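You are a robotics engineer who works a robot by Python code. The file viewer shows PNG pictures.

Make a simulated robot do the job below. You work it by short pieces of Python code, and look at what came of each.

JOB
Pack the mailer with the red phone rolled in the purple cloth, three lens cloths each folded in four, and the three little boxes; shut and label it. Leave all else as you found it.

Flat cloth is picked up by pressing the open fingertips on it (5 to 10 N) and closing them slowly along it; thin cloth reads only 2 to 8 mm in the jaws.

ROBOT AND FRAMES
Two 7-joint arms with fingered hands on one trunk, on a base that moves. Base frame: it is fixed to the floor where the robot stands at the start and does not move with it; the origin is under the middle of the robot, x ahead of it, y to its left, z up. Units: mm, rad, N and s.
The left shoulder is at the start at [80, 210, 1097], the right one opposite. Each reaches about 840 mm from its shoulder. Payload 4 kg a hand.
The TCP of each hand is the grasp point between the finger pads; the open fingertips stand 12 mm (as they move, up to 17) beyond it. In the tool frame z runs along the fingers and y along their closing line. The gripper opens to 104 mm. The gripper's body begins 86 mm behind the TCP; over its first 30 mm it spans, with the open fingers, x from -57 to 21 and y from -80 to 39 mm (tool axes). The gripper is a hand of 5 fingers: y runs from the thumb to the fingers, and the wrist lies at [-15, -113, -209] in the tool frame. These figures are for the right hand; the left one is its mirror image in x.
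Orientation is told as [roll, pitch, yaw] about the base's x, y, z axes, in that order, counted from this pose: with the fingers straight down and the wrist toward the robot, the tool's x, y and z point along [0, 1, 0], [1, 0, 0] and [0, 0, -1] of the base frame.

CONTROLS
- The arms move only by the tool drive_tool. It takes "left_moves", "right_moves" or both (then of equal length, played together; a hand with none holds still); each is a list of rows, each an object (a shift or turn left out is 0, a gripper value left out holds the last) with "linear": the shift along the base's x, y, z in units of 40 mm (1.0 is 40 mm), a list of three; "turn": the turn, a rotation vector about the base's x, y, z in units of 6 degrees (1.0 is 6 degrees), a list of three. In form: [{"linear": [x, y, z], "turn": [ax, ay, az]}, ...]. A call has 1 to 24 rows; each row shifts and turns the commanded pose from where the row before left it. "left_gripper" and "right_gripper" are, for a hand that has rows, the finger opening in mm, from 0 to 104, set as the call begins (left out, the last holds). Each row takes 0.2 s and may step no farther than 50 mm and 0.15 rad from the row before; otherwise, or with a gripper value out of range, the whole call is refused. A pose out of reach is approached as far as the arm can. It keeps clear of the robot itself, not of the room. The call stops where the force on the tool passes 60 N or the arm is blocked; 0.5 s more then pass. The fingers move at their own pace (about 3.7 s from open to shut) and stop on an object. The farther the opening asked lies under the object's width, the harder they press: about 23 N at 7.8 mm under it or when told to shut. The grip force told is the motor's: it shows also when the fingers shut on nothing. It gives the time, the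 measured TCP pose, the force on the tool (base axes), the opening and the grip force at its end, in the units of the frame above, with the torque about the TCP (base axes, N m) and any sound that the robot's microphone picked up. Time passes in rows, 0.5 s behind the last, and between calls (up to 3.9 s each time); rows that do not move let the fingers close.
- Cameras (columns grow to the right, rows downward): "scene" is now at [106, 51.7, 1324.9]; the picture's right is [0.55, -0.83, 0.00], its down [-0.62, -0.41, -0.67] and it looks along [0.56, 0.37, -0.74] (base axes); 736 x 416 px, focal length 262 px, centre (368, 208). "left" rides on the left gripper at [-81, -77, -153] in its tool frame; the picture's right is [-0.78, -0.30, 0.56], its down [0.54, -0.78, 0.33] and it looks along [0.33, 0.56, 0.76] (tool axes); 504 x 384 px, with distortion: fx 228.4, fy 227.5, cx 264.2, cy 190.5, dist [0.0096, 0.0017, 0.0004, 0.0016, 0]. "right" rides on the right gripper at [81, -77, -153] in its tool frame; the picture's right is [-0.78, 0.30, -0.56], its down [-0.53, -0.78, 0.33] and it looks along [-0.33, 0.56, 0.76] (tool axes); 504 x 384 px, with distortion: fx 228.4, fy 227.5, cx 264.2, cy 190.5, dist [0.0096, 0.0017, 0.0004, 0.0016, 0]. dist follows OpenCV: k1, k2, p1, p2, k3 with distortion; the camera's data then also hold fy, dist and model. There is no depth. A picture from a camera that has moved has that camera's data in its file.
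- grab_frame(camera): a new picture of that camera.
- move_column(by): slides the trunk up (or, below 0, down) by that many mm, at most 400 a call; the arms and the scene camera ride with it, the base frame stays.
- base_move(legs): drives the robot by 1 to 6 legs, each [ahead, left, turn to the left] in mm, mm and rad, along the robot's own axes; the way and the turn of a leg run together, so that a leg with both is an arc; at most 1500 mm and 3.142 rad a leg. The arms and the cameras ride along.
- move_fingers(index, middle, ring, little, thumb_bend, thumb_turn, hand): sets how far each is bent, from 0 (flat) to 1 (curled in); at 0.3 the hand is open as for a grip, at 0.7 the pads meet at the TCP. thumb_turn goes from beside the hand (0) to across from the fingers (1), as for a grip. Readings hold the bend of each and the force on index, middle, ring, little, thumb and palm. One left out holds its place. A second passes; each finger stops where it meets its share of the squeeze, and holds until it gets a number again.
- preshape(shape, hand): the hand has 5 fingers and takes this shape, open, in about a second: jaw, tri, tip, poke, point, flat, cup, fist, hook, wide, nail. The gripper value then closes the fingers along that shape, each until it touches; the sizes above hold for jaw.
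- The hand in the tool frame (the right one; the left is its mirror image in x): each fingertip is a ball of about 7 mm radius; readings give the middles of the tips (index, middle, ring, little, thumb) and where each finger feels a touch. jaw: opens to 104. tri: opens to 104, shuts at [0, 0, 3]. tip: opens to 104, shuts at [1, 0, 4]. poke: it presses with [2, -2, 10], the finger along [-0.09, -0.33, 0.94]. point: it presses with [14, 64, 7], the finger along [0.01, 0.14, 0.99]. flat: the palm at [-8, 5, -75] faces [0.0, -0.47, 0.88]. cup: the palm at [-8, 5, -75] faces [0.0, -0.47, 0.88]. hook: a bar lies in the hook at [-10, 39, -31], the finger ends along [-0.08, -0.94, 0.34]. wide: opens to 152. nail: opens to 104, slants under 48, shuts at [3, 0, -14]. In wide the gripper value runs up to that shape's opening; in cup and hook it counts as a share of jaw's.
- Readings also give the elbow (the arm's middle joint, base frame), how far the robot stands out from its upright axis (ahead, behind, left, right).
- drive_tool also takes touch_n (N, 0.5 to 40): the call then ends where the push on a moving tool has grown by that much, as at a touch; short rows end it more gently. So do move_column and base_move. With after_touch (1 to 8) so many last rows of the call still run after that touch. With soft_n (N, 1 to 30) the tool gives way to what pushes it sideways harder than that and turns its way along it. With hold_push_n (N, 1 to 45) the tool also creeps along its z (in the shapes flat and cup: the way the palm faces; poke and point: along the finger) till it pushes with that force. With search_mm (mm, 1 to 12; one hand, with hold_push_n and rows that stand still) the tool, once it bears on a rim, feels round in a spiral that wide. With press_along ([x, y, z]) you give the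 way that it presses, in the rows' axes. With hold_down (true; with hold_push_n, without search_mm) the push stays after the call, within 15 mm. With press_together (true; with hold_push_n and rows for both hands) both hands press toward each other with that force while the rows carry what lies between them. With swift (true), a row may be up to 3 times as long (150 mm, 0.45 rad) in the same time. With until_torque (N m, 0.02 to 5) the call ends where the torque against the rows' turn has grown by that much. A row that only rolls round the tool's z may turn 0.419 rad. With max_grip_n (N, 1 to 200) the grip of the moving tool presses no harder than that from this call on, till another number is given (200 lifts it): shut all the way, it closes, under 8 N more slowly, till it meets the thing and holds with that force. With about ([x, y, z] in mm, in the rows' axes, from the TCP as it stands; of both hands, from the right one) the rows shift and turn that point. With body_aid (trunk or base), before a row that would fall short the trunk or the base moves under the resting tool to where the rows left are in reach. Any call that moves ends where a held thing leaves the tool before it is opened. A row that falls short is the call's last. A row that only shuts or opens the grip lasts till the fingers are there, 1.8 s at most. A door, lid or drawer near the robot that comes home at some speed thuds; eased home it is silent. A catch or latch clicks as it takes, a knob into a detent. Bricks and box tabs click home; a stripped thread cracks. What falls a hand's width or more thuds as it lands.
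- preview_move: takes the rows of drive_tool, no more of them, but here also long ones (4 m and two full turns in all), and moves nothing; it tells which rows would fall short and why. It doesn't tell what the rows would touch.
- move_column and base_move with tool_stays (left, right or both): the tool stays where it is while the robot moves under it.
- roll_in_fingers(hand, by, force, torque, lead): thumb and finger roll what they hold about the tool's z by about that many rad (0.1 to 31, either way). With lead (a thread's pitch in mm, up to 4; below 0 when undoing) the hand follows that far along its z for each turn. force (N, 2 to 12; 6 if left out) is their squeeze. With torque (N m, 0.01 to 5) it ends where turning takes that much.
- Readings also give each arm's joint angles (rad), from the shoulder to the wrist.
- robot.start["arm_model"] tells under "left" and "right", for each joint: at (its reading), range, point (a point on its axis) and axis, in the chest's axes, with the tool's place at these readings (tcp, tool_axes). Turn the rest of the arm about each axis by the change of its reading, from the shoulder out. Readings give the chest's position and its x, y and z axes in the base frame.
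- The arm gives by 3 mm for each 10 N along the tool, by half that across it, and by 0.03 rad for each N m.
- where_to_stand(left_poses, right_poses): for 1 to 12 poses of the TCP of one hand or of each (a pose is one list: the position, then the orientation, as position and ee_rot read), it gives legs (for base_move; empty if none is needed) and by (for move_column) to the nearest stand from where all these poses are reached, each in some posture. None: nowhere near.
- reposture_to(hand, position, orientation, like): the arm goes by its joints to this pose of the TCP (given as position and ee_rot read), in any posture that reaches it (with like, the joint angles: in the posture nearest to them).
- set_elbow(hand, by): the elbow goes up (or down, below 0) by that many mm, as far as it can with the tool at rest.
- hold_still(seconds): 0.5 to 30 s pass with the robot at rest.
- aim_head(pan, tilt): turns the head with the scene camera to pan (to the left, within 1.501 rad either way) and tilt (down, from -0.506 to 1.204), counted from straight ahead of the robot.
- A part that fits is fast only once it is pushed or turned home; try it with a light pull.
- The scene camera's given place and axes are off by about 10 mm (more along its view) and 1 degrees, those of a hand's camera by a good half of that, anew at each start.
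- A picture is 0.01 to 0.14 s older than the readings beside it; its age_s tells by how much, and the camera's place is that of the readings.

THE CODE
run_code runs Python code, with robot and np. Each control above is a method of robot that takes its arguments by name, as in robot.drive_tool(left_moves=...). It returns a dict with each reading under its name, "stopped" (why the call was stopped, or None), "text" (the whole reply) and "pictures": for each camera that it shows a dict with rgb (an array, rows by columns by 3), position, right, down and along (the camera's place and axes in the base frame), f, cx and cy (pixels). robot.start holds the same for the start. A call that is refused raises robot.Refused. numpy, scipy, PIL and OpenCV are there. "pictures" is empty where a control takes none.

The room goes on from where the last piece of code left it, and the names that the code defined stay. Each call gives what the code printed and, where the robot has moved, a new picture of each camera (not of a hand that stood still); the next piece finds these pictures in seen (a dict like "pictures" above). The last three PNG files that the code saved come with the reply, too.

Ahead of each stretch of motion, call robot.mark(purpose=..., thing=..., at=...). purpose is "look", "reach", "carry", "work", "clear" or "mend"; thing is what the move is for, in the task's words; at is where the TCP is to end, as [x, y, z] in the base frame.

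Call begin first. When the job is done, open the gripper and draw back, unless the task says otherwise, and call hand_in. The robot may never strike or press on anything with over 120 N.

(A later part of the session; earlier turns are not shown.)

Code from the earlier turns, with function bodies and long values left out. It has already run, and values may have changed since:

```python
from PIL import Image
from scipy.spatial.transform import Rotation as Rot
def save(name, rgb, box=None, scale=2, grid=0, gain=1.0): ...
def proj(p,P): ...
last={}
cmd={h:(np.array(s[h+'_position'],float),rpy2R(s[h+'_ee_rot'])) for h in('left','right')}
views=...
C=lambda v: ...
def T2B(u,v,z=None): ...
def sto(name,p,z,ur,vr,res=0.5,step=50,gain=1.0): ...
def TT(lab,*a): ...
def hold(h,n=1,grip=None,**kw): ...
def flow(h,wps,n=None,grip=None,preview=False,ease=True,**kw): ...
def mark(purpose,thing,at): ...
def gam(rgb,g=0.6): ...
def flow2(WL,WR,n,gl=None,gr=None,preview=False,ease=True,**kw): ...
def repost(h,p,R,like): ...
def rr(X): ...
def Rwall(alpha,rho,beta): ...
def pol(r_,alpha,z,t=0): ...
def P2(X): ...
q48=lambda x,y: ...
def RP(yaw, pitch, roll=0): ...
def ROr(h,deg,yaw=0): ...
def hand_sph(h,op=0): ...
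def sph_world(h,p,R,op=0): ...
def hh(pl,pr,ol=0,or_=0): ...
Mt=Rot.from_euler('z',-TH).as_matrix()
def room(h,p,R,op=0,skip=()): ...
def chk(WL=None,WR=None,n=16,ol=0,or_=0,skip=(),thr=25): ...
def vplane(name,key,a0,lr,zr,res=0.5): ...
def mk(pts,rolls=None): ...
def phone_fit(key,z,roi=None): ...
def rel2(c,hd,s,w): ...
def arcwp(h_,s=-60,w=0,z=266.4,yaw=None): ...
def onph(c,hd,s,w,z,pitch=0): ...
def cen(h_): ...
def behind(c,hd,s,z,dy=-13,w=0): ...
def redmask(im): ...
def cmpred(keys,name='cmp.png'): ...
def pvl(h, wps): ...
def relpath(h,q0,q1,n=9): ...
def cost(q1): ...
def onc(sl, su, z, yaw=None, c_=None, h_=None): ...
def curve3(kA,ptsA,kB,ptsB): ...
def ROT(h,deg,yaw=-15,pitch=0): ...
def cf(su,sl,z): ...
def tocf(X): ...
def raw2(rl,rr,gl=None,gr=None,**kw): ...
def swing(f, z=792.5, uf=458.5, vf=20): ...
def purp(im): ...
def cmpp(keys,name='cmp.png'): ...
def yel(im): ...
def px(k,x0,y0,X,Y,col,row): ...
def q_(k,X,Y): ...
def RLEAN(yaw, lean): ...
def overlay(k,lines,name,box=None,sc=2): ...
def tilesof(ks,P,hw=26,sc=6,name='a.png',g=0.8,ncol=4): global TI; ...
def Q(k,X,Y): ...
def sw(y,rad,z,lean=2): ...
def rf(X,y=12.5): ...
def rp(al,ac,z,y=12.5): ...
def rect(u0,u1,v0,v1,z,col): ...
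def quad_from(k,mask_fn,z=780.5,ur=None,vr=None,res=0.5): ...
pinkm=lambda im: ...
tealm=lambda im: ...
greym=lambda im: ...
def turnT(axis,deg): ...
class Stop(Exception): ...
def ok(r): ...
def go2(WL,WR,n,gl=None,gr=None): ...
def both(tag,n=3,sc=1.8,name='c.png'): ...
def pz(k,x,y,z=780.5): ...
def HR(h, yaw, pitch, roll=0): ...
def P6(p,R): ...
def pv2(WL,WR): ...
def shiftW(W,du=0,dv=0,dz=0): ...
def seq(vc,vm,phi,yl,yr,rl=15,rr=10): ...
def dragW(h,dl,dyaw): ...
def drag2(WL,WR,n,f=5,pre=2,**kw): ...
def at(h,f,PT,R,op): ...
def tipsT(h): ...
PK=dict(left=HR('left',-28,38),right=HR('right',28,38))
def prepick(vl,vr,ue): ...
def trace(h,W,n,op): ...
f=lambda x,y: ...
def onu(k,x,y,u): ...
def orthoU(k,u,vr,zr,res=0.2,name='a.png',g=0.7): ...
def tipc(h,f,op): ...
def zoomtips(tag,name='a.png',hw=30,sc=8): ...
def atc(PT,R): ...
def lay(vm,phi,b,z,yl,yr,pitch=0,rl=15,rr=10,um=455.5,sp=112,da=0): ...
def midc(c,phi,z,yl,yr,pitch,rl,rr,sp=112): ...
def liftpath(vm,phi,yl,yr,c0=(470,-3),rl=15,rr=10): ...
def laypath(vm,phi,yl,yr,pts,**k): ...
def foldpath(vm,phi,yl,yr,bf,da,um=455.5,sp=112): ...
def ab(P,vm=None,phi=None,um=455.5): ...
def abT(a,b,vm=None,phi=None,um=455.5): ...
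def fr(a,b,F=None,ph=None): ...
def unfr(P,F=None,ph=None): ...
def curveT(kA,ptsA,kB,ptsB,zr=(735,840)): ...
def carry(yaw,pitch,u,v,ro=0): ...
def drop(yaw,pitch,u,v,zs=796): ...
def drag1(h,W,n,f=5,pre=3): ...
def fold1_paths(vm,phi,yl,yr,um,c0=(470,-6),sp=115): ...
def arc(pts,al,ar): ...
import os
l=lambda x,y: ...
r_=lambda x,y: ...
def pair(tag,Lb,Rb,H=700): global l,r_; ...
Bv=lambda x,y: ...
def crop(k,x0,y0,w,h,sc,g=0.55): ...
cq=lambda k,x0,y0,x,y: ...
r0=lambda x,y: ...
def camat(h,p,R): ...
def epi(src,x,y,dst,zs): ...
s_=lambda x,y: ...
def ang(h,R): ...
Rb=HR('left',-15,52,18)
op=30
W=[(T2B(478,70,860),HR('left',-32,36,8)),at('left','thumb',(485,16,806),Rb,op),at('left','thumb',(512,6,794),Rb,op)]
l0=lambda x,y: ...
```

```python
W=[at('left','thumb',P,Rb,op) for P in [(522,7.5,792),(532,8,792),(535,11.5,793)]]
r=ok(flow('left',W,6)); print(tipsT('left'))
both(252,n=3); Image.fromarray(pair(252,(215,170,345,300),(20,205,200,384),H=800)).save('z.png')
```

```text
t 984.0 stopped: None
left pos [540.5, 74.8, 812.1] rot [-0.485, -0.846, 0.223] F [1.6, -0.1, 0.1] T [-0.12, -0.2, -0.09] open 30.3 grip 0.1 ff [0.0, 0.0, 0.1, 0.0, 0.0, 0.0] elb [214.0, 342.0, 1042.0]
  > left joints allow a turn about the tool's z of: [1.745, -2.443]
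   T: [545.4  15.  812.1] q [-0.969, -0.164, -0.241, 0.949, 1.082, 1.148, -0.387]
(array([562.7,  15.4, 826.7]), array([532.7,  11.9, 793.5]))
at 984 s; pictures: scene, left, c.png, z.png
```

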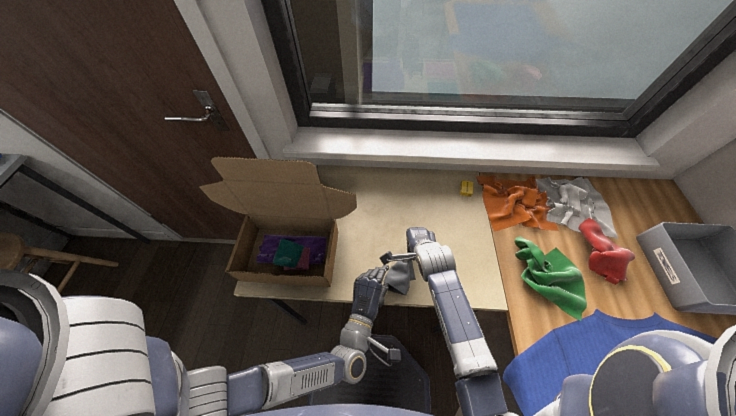

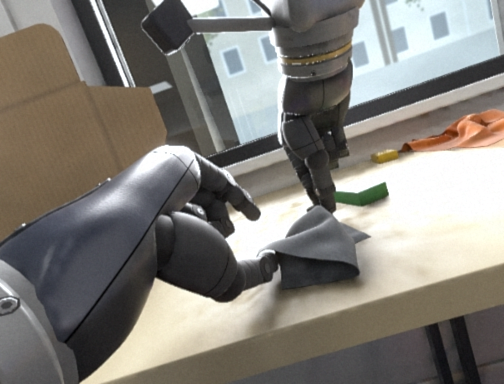

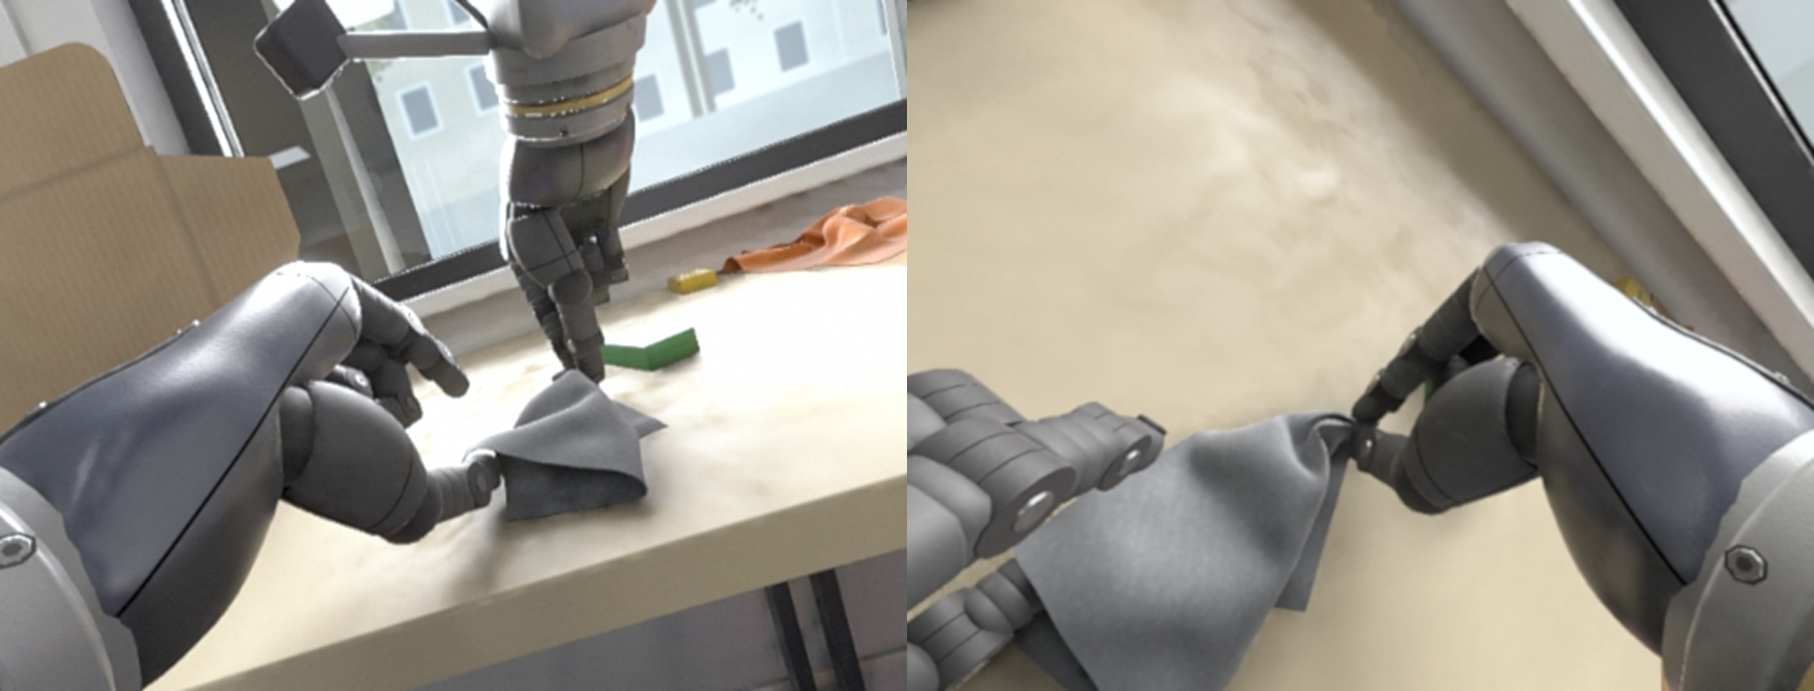

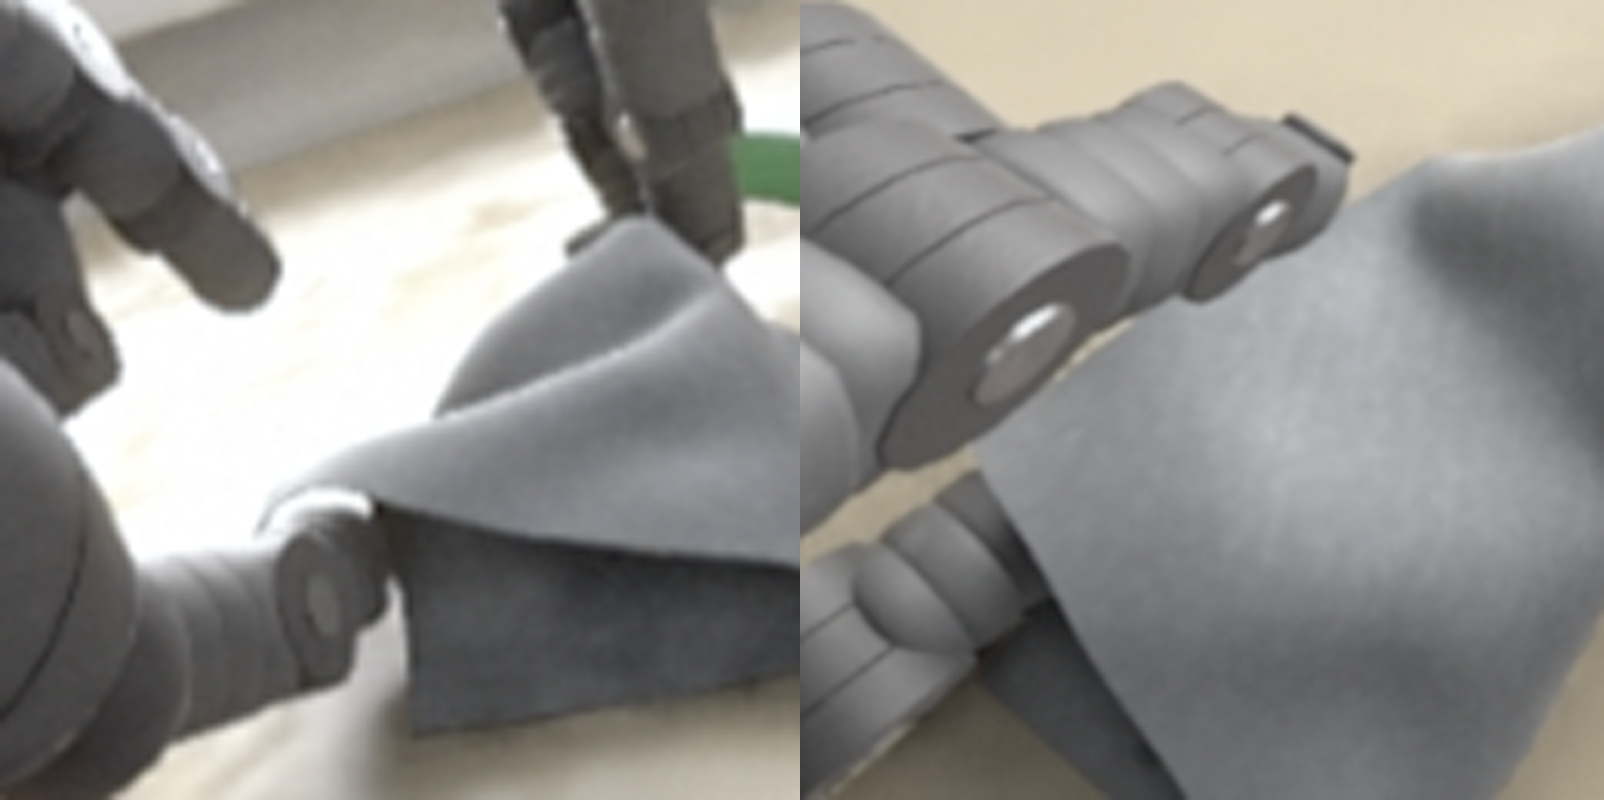

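```python
PT=(538,11,794.5)
W=[at('left','thumb',PT,Rb,o) for o in (22,11,0)]
r=ok(flow('left',W,8,grip=0,ease=False,max_grip_n=12))
if r['left_grip_force']<6: r=ok(hold('left',2))
print(tipsT('left'))
both(253,n=3); Image.fromarray(pair(253,(200,170,330,300),(20,205,200,384),H=800)).save('z.png')
```

```text
t 986.1 stopped: None
left pos [534.2, 72.5, 802.2] rot [-0.485, -0.848, 0.222] F [2.5, 0.3, 2.5] T [0.11, 0.18, -0.18] open 0.0 grip 12.1 ff [0.1, 0.0, 0.0, 0.1, 0.0, 0.1] elb [220.0, 337.0, 1040.0]
  > left joints allow a turn about the tool's z of: [1.92, -2.443]
   T: [538.9  13.4 802.2] q [-0.976, -0.14, -0.276, 0.888, 1.103, 1.19, -0.365]
(array([546.8,  10.9, 802.9]), array([536.8,  11. , 793.9]))
at 986 s; pictures: scene, left, c.png, z.png
```

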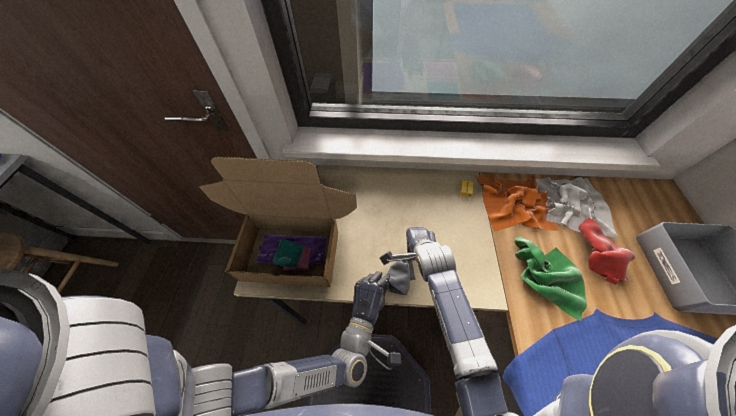

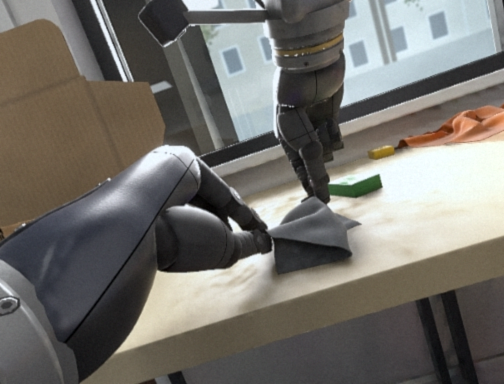

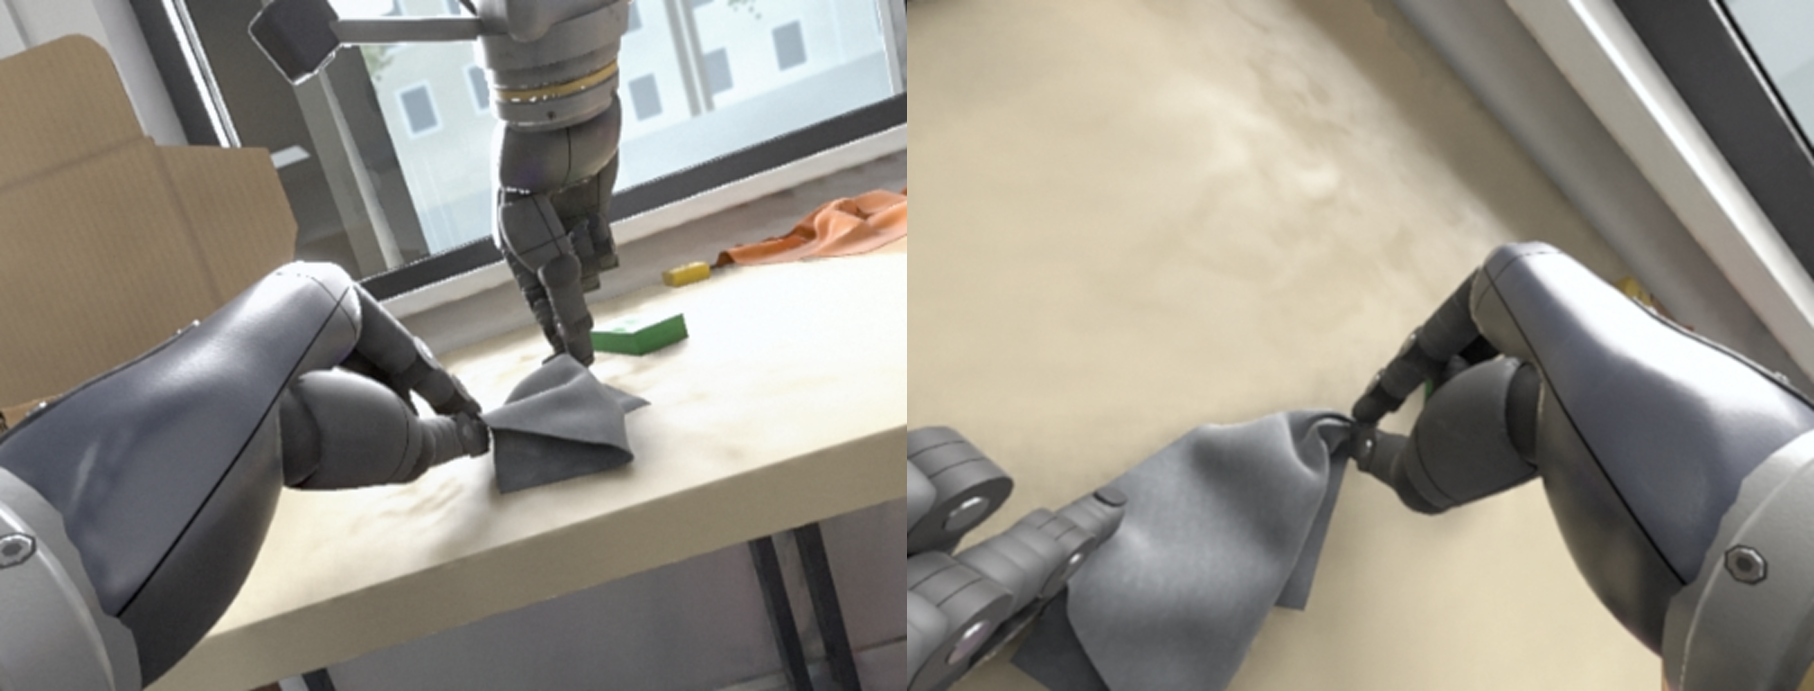

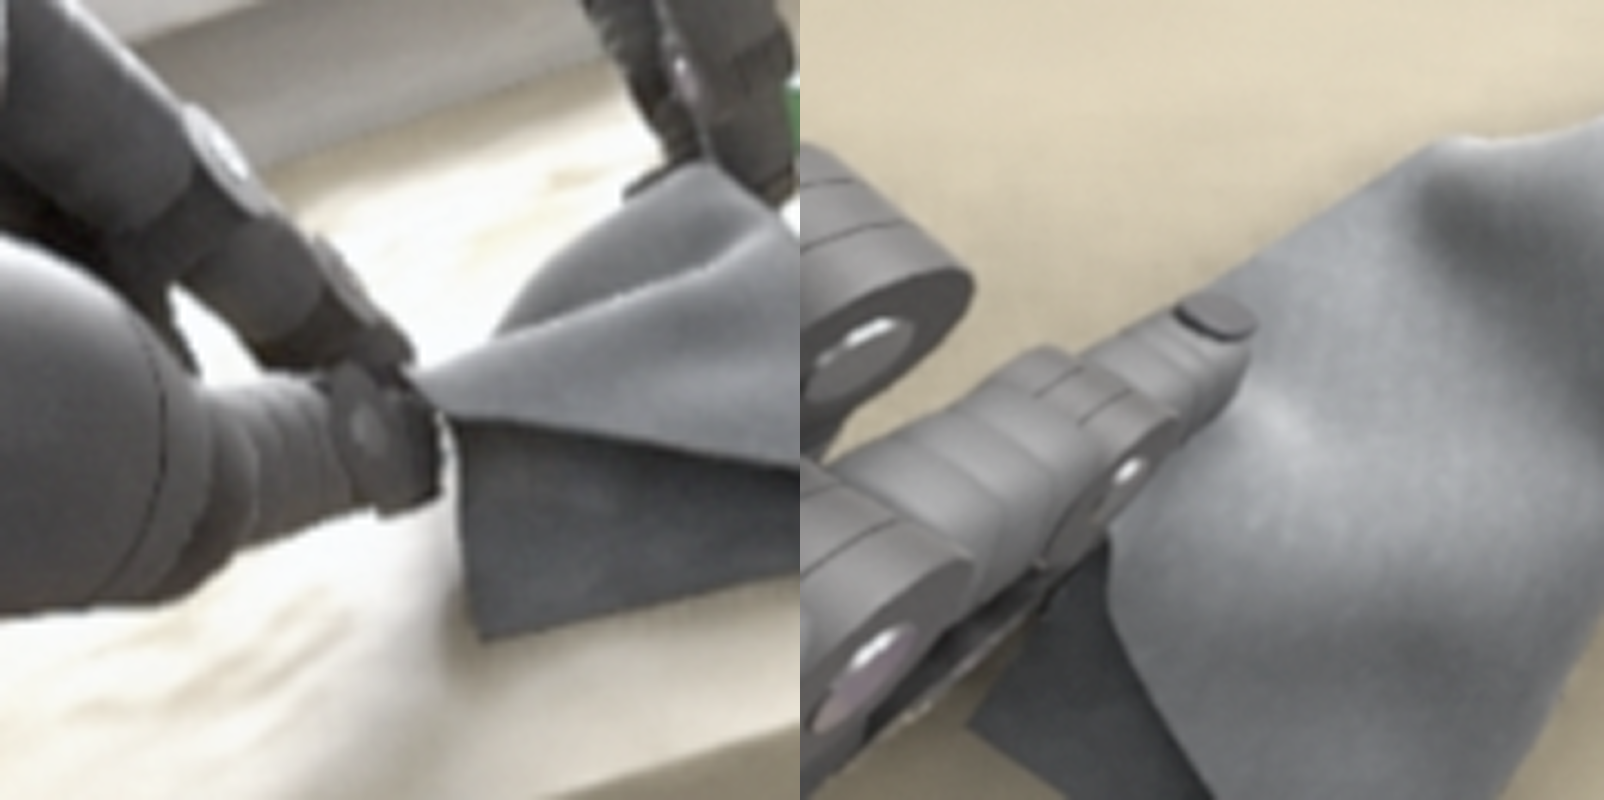

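```python
tl=np.array(last['left_fingertips']); tr=np.array(last['right_fingertips'])
oL=(tl[0]+tl[4])/2; oR=(tr[0]+tr[4])/2; print(oL,oR)
aL=lambda PT,R:(T2B(*PT)-R@oL,R); aR=lambda PT,R:(T2B(*PT)-R@oR,R)
WL=[aL((528,-8,835),HR('left',-18,47,10)),aL((505,-38,885),HR('left',-22,42,2)),aL((490,-58,925),HR('left',-24,40,-4))]
WR=[aR((621,-58,835),HR('right',20,0,0)),aR((610,-62,885),HR('right',40,-3,3)),aR((600,-63,925),HR('right',55,-5,6))]
chk(WL,WR,14,0,0); g=flow2(WL,WR,14,preview=True)
```

```text
[-0.4 -1.1  5.2] [ 0.  -9.3  1.9]
hand-hand min (42, 7, 25) row 0 | tcp dist [111, 112, 114, 115, 115, 116, 117, 118]
   left {'table': ((7, 4), 0)}
   right {'table': ((10, 0), 0)}
max step 14 mm 0.072 rad: every row is in reach
at 986 s; pictures: scene
```

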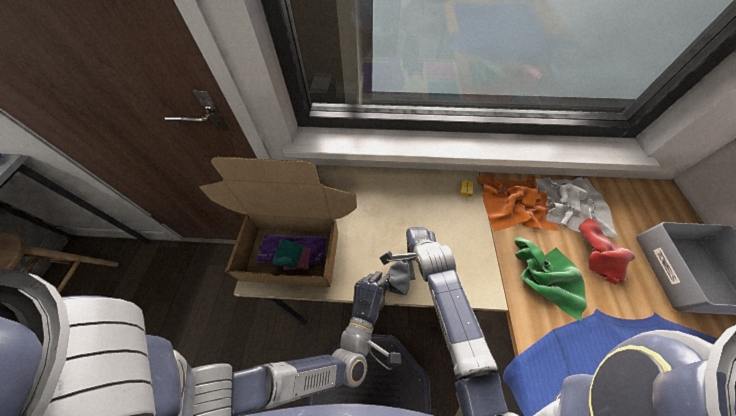

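```python
mark('mend','grey lens cloth',WL[-1][0])
r=go2(WL,WR,14)
both(254,n=3); print([tipsT(h) for h in cmd])
```

```text
t 989.5 stopped: None
left pos [489.8, -3.7, 930.1] rot [0.089, -0.698, -0.372] F [1.2, -0.1, -1.3] T [-0.21, -0.12, -0.14] open 0.0 grip 11.8 ff [0.1, 0.0, 0.1, 0.0, 0.0, 0.0] elb [196.0, 360.0, 1049.0]
right pos [607.9, 11.2, 926.3] rot [0.106, 0.084, 1.078] F [-0.5, -0.7, 0.1] T [0.06, 0.01, 0.03] open 0.0 grip 12.9 ff [0.1, 0.0, 0.0, 0.0, 0.0, 0.1] elb [319.0, -146.0, 1035.0]
  > left joints allow a turn about the tool's z of: [0.524, -1.222]
  > right joints allow a turn about the tool's z of: [1.92, -2.967]
   left T: [486.4 -57.4 930.1] q [-0.894, -0.258, -0.504, 1.627, 1.602, 0.976, -1.587]
   right T: [605.5 -55.6 926.3] q [0.449, 0.126, -0.515, 1.759, 0.548, -1.557, -0.773]
[(array([493.7, -61.3, 928.9]), array([484.1, -55.7, 921.8])), (array([600.8, -56.8, 924.3]), array([598.5, -70. , 925.5]))]
at 990 s; pictures: scene, right, left, c.png
```

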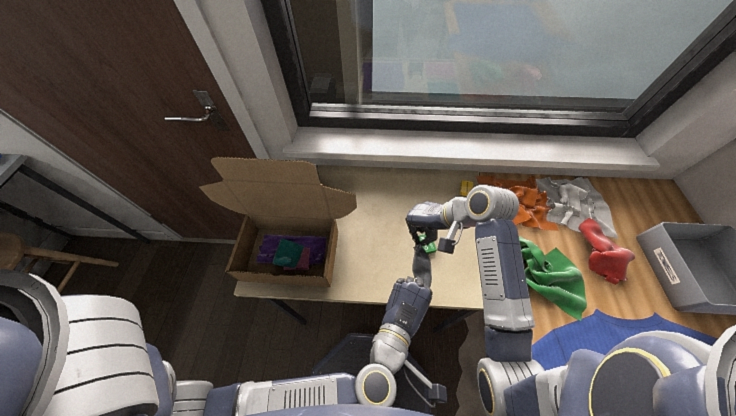

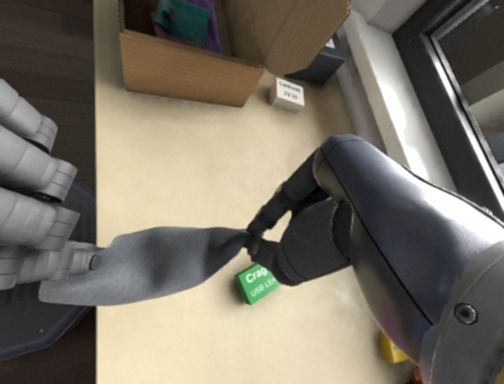

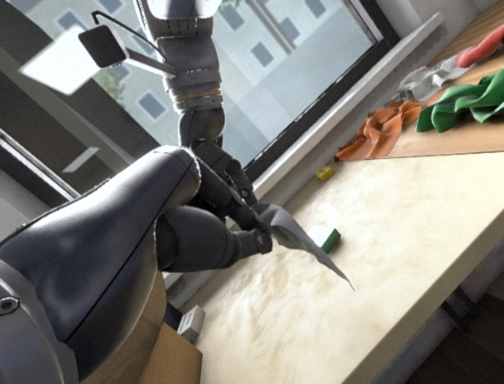

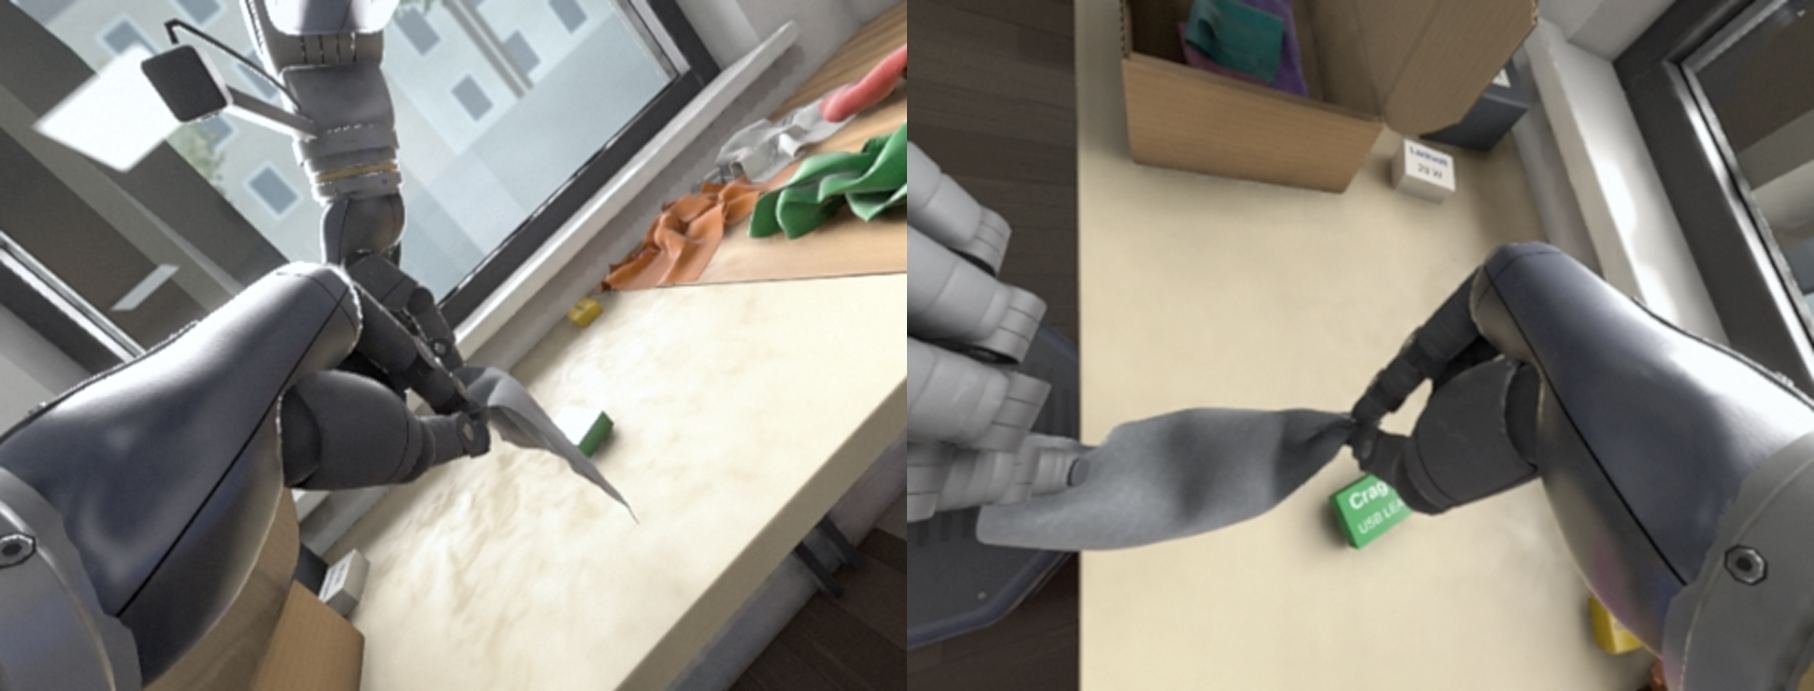

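```python
Image.fromarray(pair(254,(230,180,380,310),(20,190,270,330),H=600)).save('z.png')
save('a.png',gam(views['S254'][1]['rgb'],0.7),box=(385,225,455,305),scale=9)
for z in (790,800,810,820,830):
    P=pz('L254',*f(638,524),z); print(P,(proj(C('R254'),T2B(*P))[0]*1.8+[907,0]).round())
```

```text
[527.6 -82.8 790. ] [1174.  507.]
[516.7 -82.4 800. ] [1153.  511.]
[505.8 -81.9 810. ] [1129.  516.]
[494.8 -81.4 820. ] [1103.  521.]
[483.9 -80.9 830. ] [1072.  527.]
at 990 s; pictures: z.png, a.png
```

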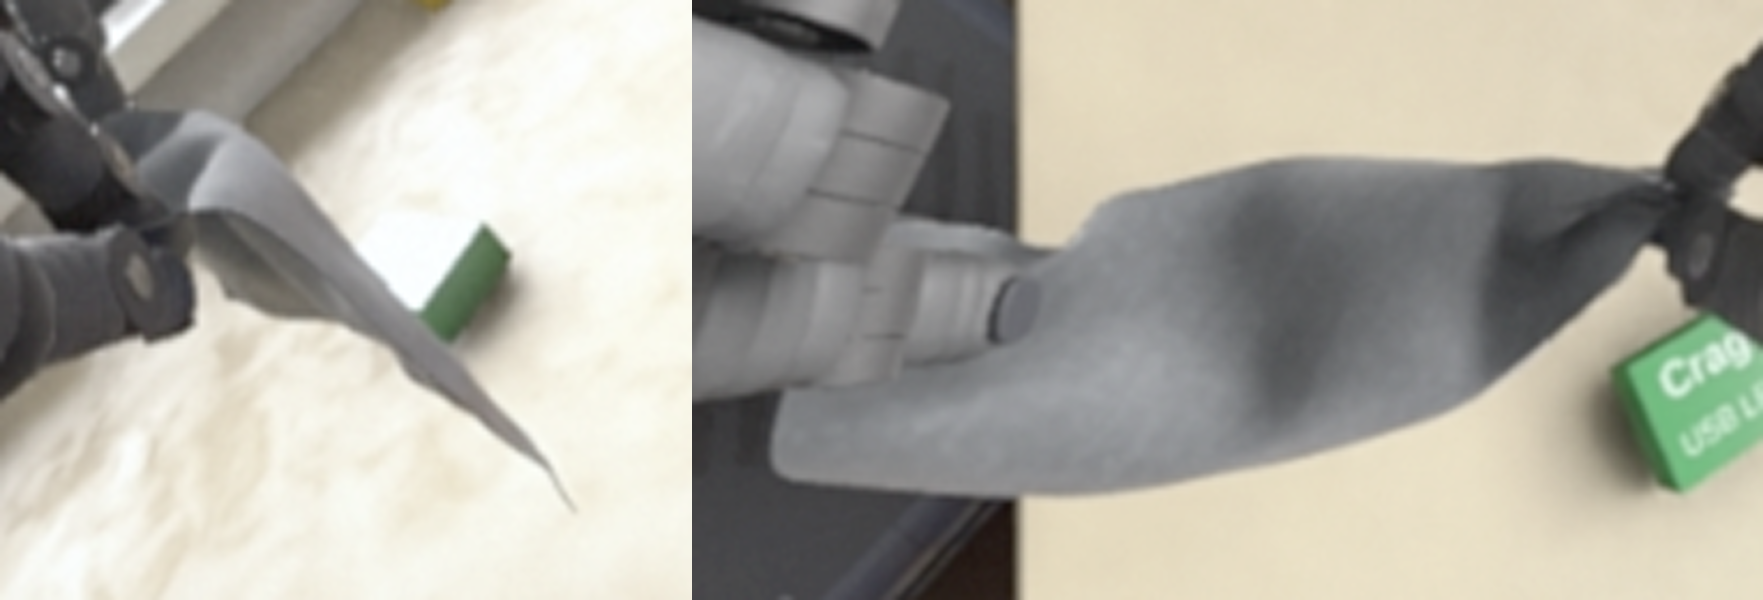

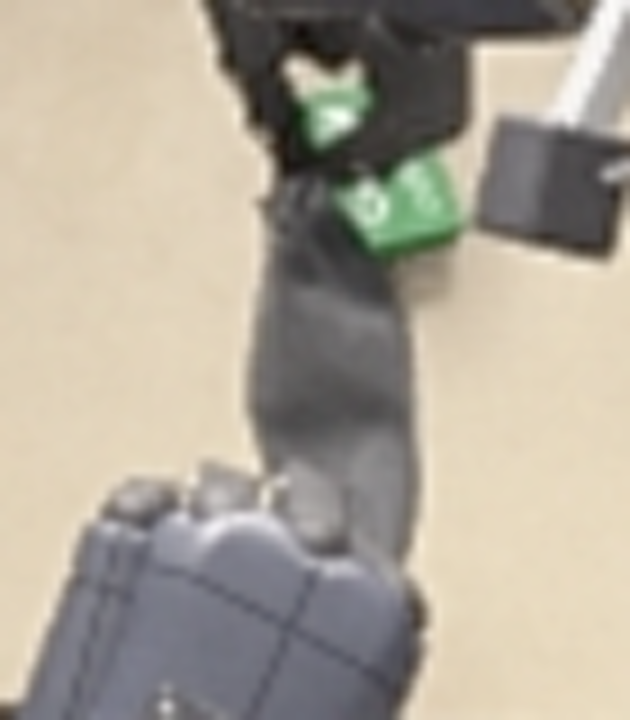

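```python
print([onu('L254',*l(228,295),u).tolist() for u in (570,590,610)])
WL=[aL((490,-58,885),HR('left',-24,40,-4)),aL((488,-32,842),HR('left',-25,39,-3)),aL((484,18,810),HR('left',-27,38,-1)),aL((478,58,797),PK['left'])]
WR=[aR((601,-68,880),HR('right',58,-5,6)),aR((601,-50,836),HR('right',62,-5,6)),aR((597,-6,806),HR('right',68,-4,6)),aR((591,32,796),HR('right',72,-3,6))]
chk(WL,WR,16,0,0); g=flow2(WL,WR,16,preview=True)
```

```text
[[570.0, -58.3, 875.0], [590.0, -57.2, 866.1], [610.0, -56.0, 857.2]]
hand-hand min (54, 9, 25) row 0 | tcp dist [118, 118, 118, 120, 121, 121, 120, 120, 119]
   left {'table': ((8, 4), 16)}
   right {'table': ((4, 1), 16)}
max step 14 mm 0.025 rad: every row is in reach
at 990 s; pictures: scene
```

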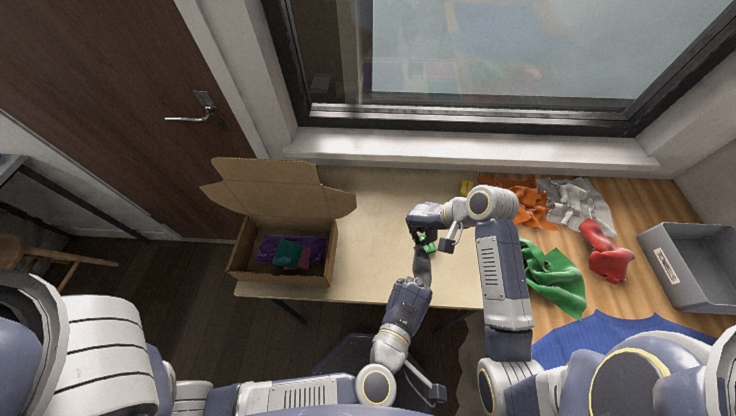

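```python
WR=[aR((601,-70,878),HR('right',58,-5,6)),aR((600,-60,832),HR('right',61,-5,6)),aR((594,-20,804),HR('right',65,-4,6)),aR((587,18,796),HR('right',68,-3,6))]
chk(WL,WR,16,0,0)
mark('mend','grey lens cloth',WL[-1][0])
r=go2(WL,WR,16)
both(255,n=3); print([tipsT(h) for h in cmd])
sto('o.png',C('R255'),782,(430,650),(-110,110),res=0.25,step=20)
```

```text
hand-hand min (54, 9, 25) row 0 | tcp dist [118, 118, 119, 120, 122, 123, 121, 120, 119]
   left {'table': ((8, 4), 16)}
   right {'table': ((4, 1), 16)}
t 993.5 stopped: None
left pos [464.8, 111.8, 802.8] rot [0.002, -0.67, -0.381] F [-0.1, 0.1, 0.5] T [-0.06, -0.13, -0.1] open 0.0 grip 12.1 ff [0.0, 0.0, 0.1, 0.0, 0.1, 0.0] elb [171.0, 425.0, 1080.0]
right pos [583.5, 91.6, 797.6] rot [0.103, 0.052, 1.298] F [-0.9, -2.4, 0.3] T [0.12, -0.08, -0.06] open 0.0 grip 13.2 ff [0.1, 0.0, 0.1, 0.0, 0.1, 0.0] elb [319.0, -144.0, 1034.0]
  > left joints allow a turn about the tool's z of: [1.222, -2.793]
  > right joints allow a turn about the tool's z of: [3.491, -2.269]
   left T: [474.3  60.1 802.8] q [-1.117, -0.499, -0.124, 1.342, 1.126, 0.826, -0.812]
   right T: [590.   27.  797.6] q [0.281, 0.115, -0.614, 1.33, 0.623, -1.14, -0.991]
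[(array([481.2,  55.8, 801.4]), array([471.5,  61.6, 794.6])), (array([585.8,  24.8, 795.5]), array([587.5,  11.2, 796. ]))]
at 993 s; pictures: scene, right, left, c.png, o.png
```

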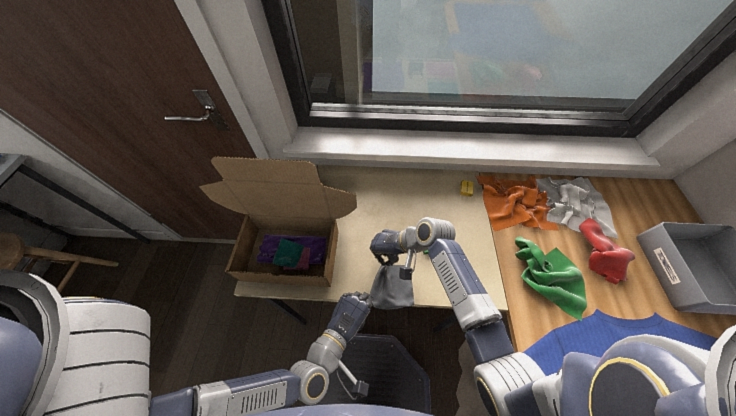

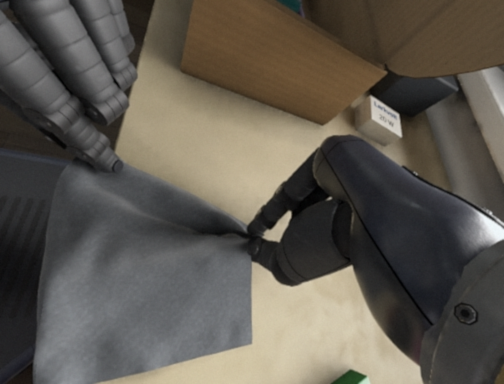

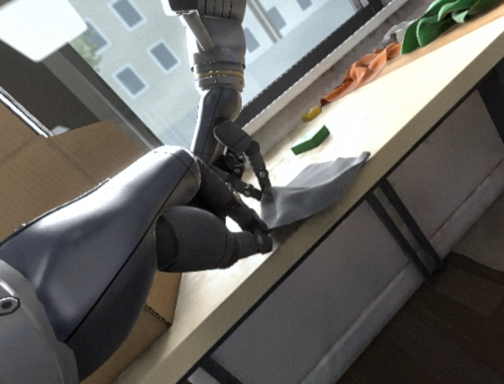

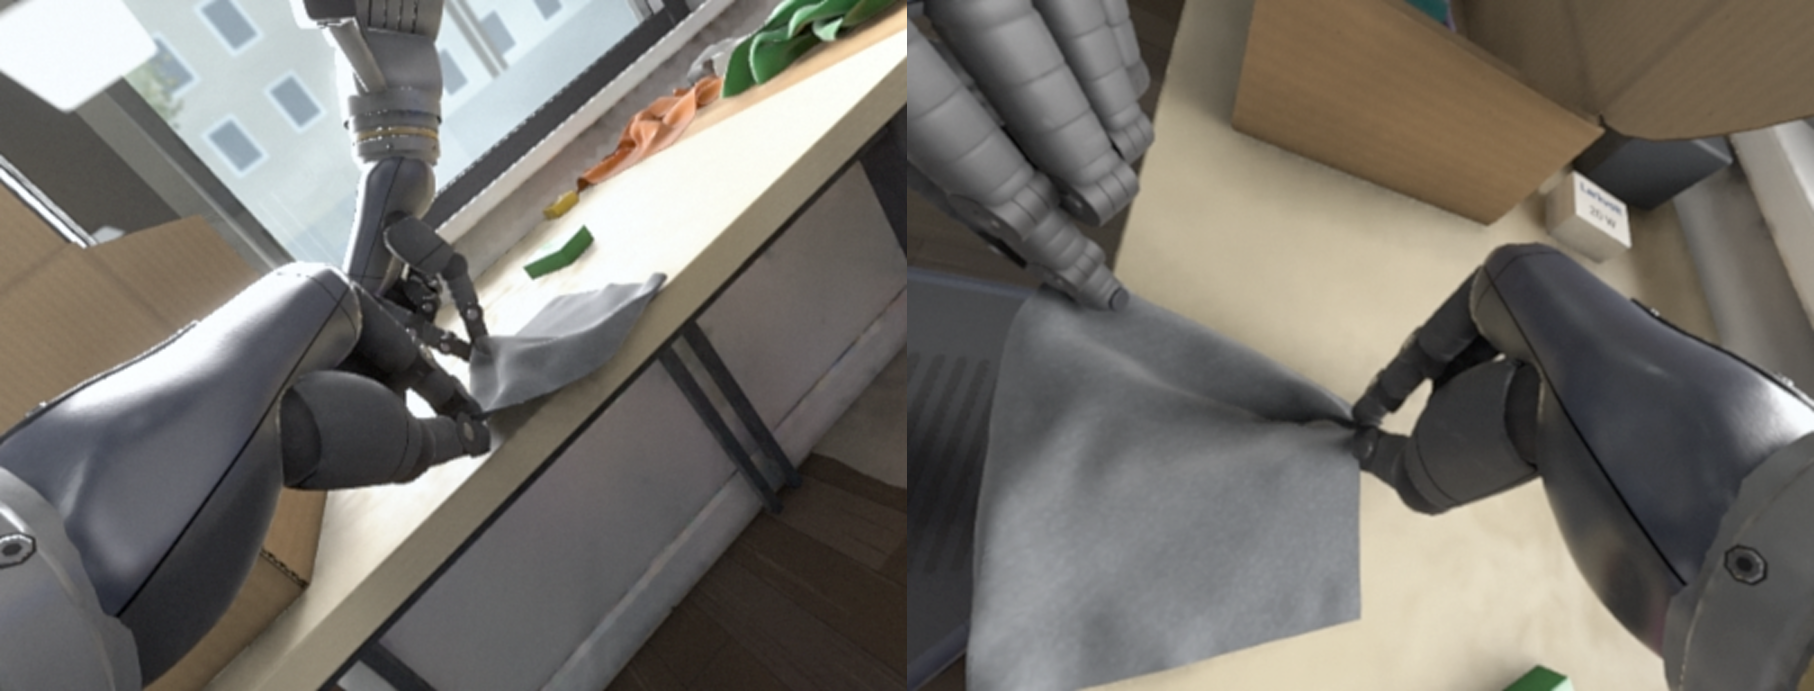

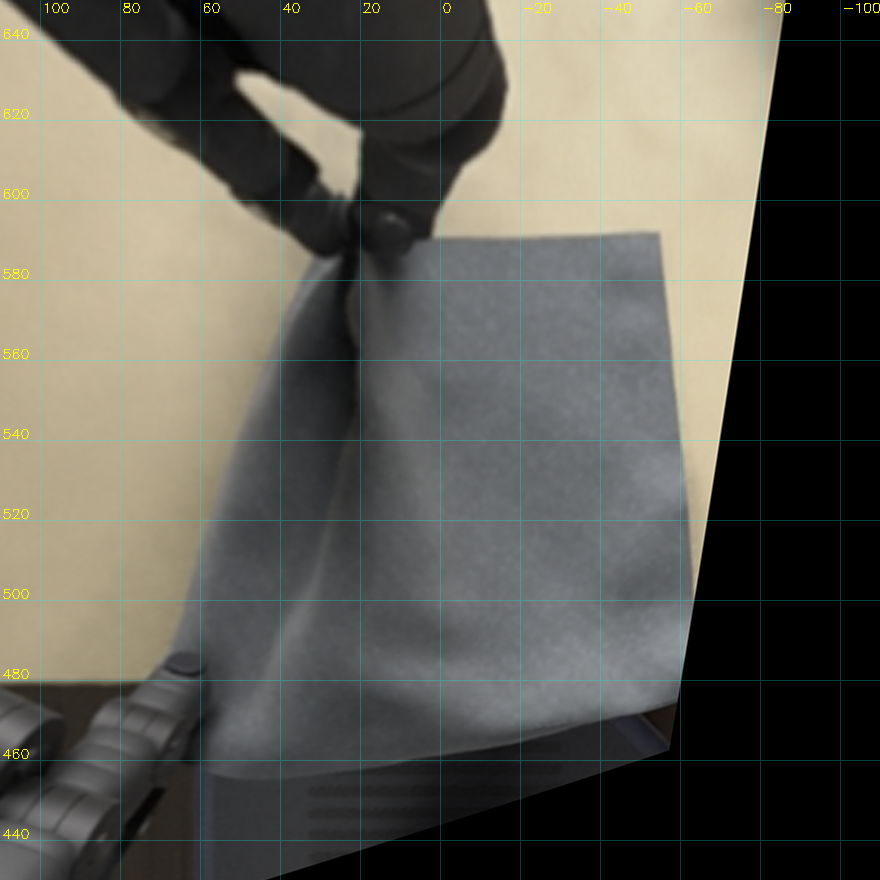

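```python
Image.fromarray(crop('L255',255,135,130,110,8,0.7)).save('z.png')
save('a.png',gam(views['S255'][1]['rgb'],0.7),box=(360,255,430,320),scale=12)
```

```text
at 993 s; pictures: z.png, a.png
```

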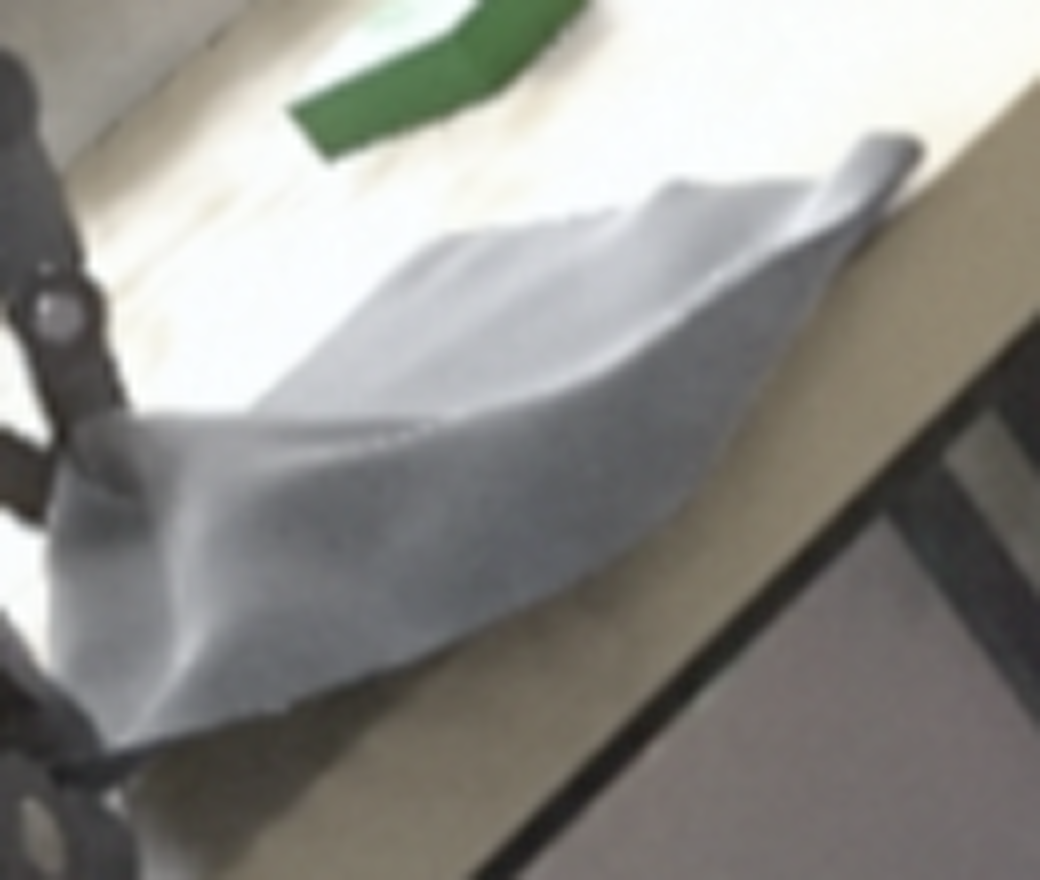

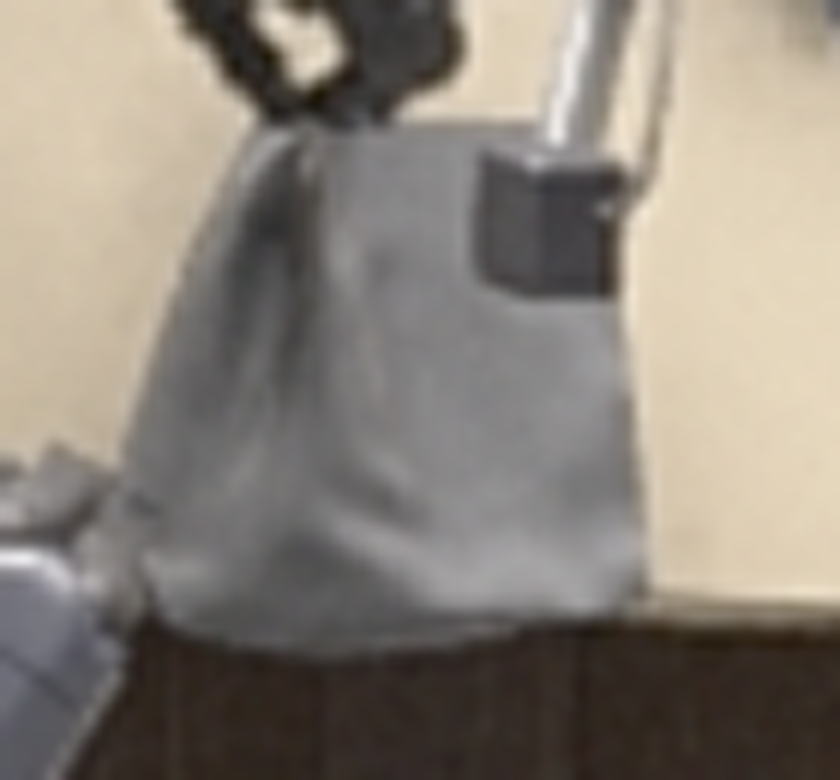

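```python
WL=[aL((464,59,789),PK['left'])]
WR=[aR((573,17,794),HR('right',67,-3,6))]
chk(WL,WR,4,0,0)
mark('mend','grey lens cloth',WL[-1][0])
r=go2(WL,WR,5)
both(256,n=3,name='b.png'); os.remove('b.png')
Image.fromarray(crop('L256',255,125,130,120,7,0.7)).save('z.png')
save('a.png',gam(views['S256'][1]['rgb'],0.7),box=(360,260,430,325),scale=12)
```

```text
hand-hand min (70, 7, 25) row 0 | tcp dist [119, 120, 120]
   left {'table': ((8, 1), 0)}
   right {'table': ((2, 1), 4)}
t 994.7 stopped: None
left pos [450.6, 110.7, 794.6] rot [0.004, -0.668, -0.382] F [1.8, 0.3, 0.2] T [0.14, 0.07, -0.02] open 0.0 grip 12.5 ff [0.1, 0.0, 0.0, 0.1, 0.1, 0.1] elb [171.0, 423.0, 1079.0]
right pos [570.4, 89.2, 795.9] rot [0.105, 0.052, 1.29] F [-1.5, -1.5, 1.8] T [-0.01, -0.15, -0.02] open 0.0 grip 13.2 ff [0.1, 0.0, 0.0, 0.0, 0.0, 0.1] elb [302.0, -141.0, 1034.0]
  > left joints allow a turn about the tool's z of: [1.396, -3.316]
  > right joints allow a turn about the tool's z of: [3.491, -2.443]
   left T: [460.   60.6 794.6] q [-1.105, -0.494, -0.175, 1.302, 1.119, 0.874, -0.794]
   right T: [576.7  26.1 795.9] q [0.295, 0.061, -0.606, 1.37, 0.595, -1.141, -1.002]
at 995 s; pictures: scene, right, left, z.png, a.png
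```

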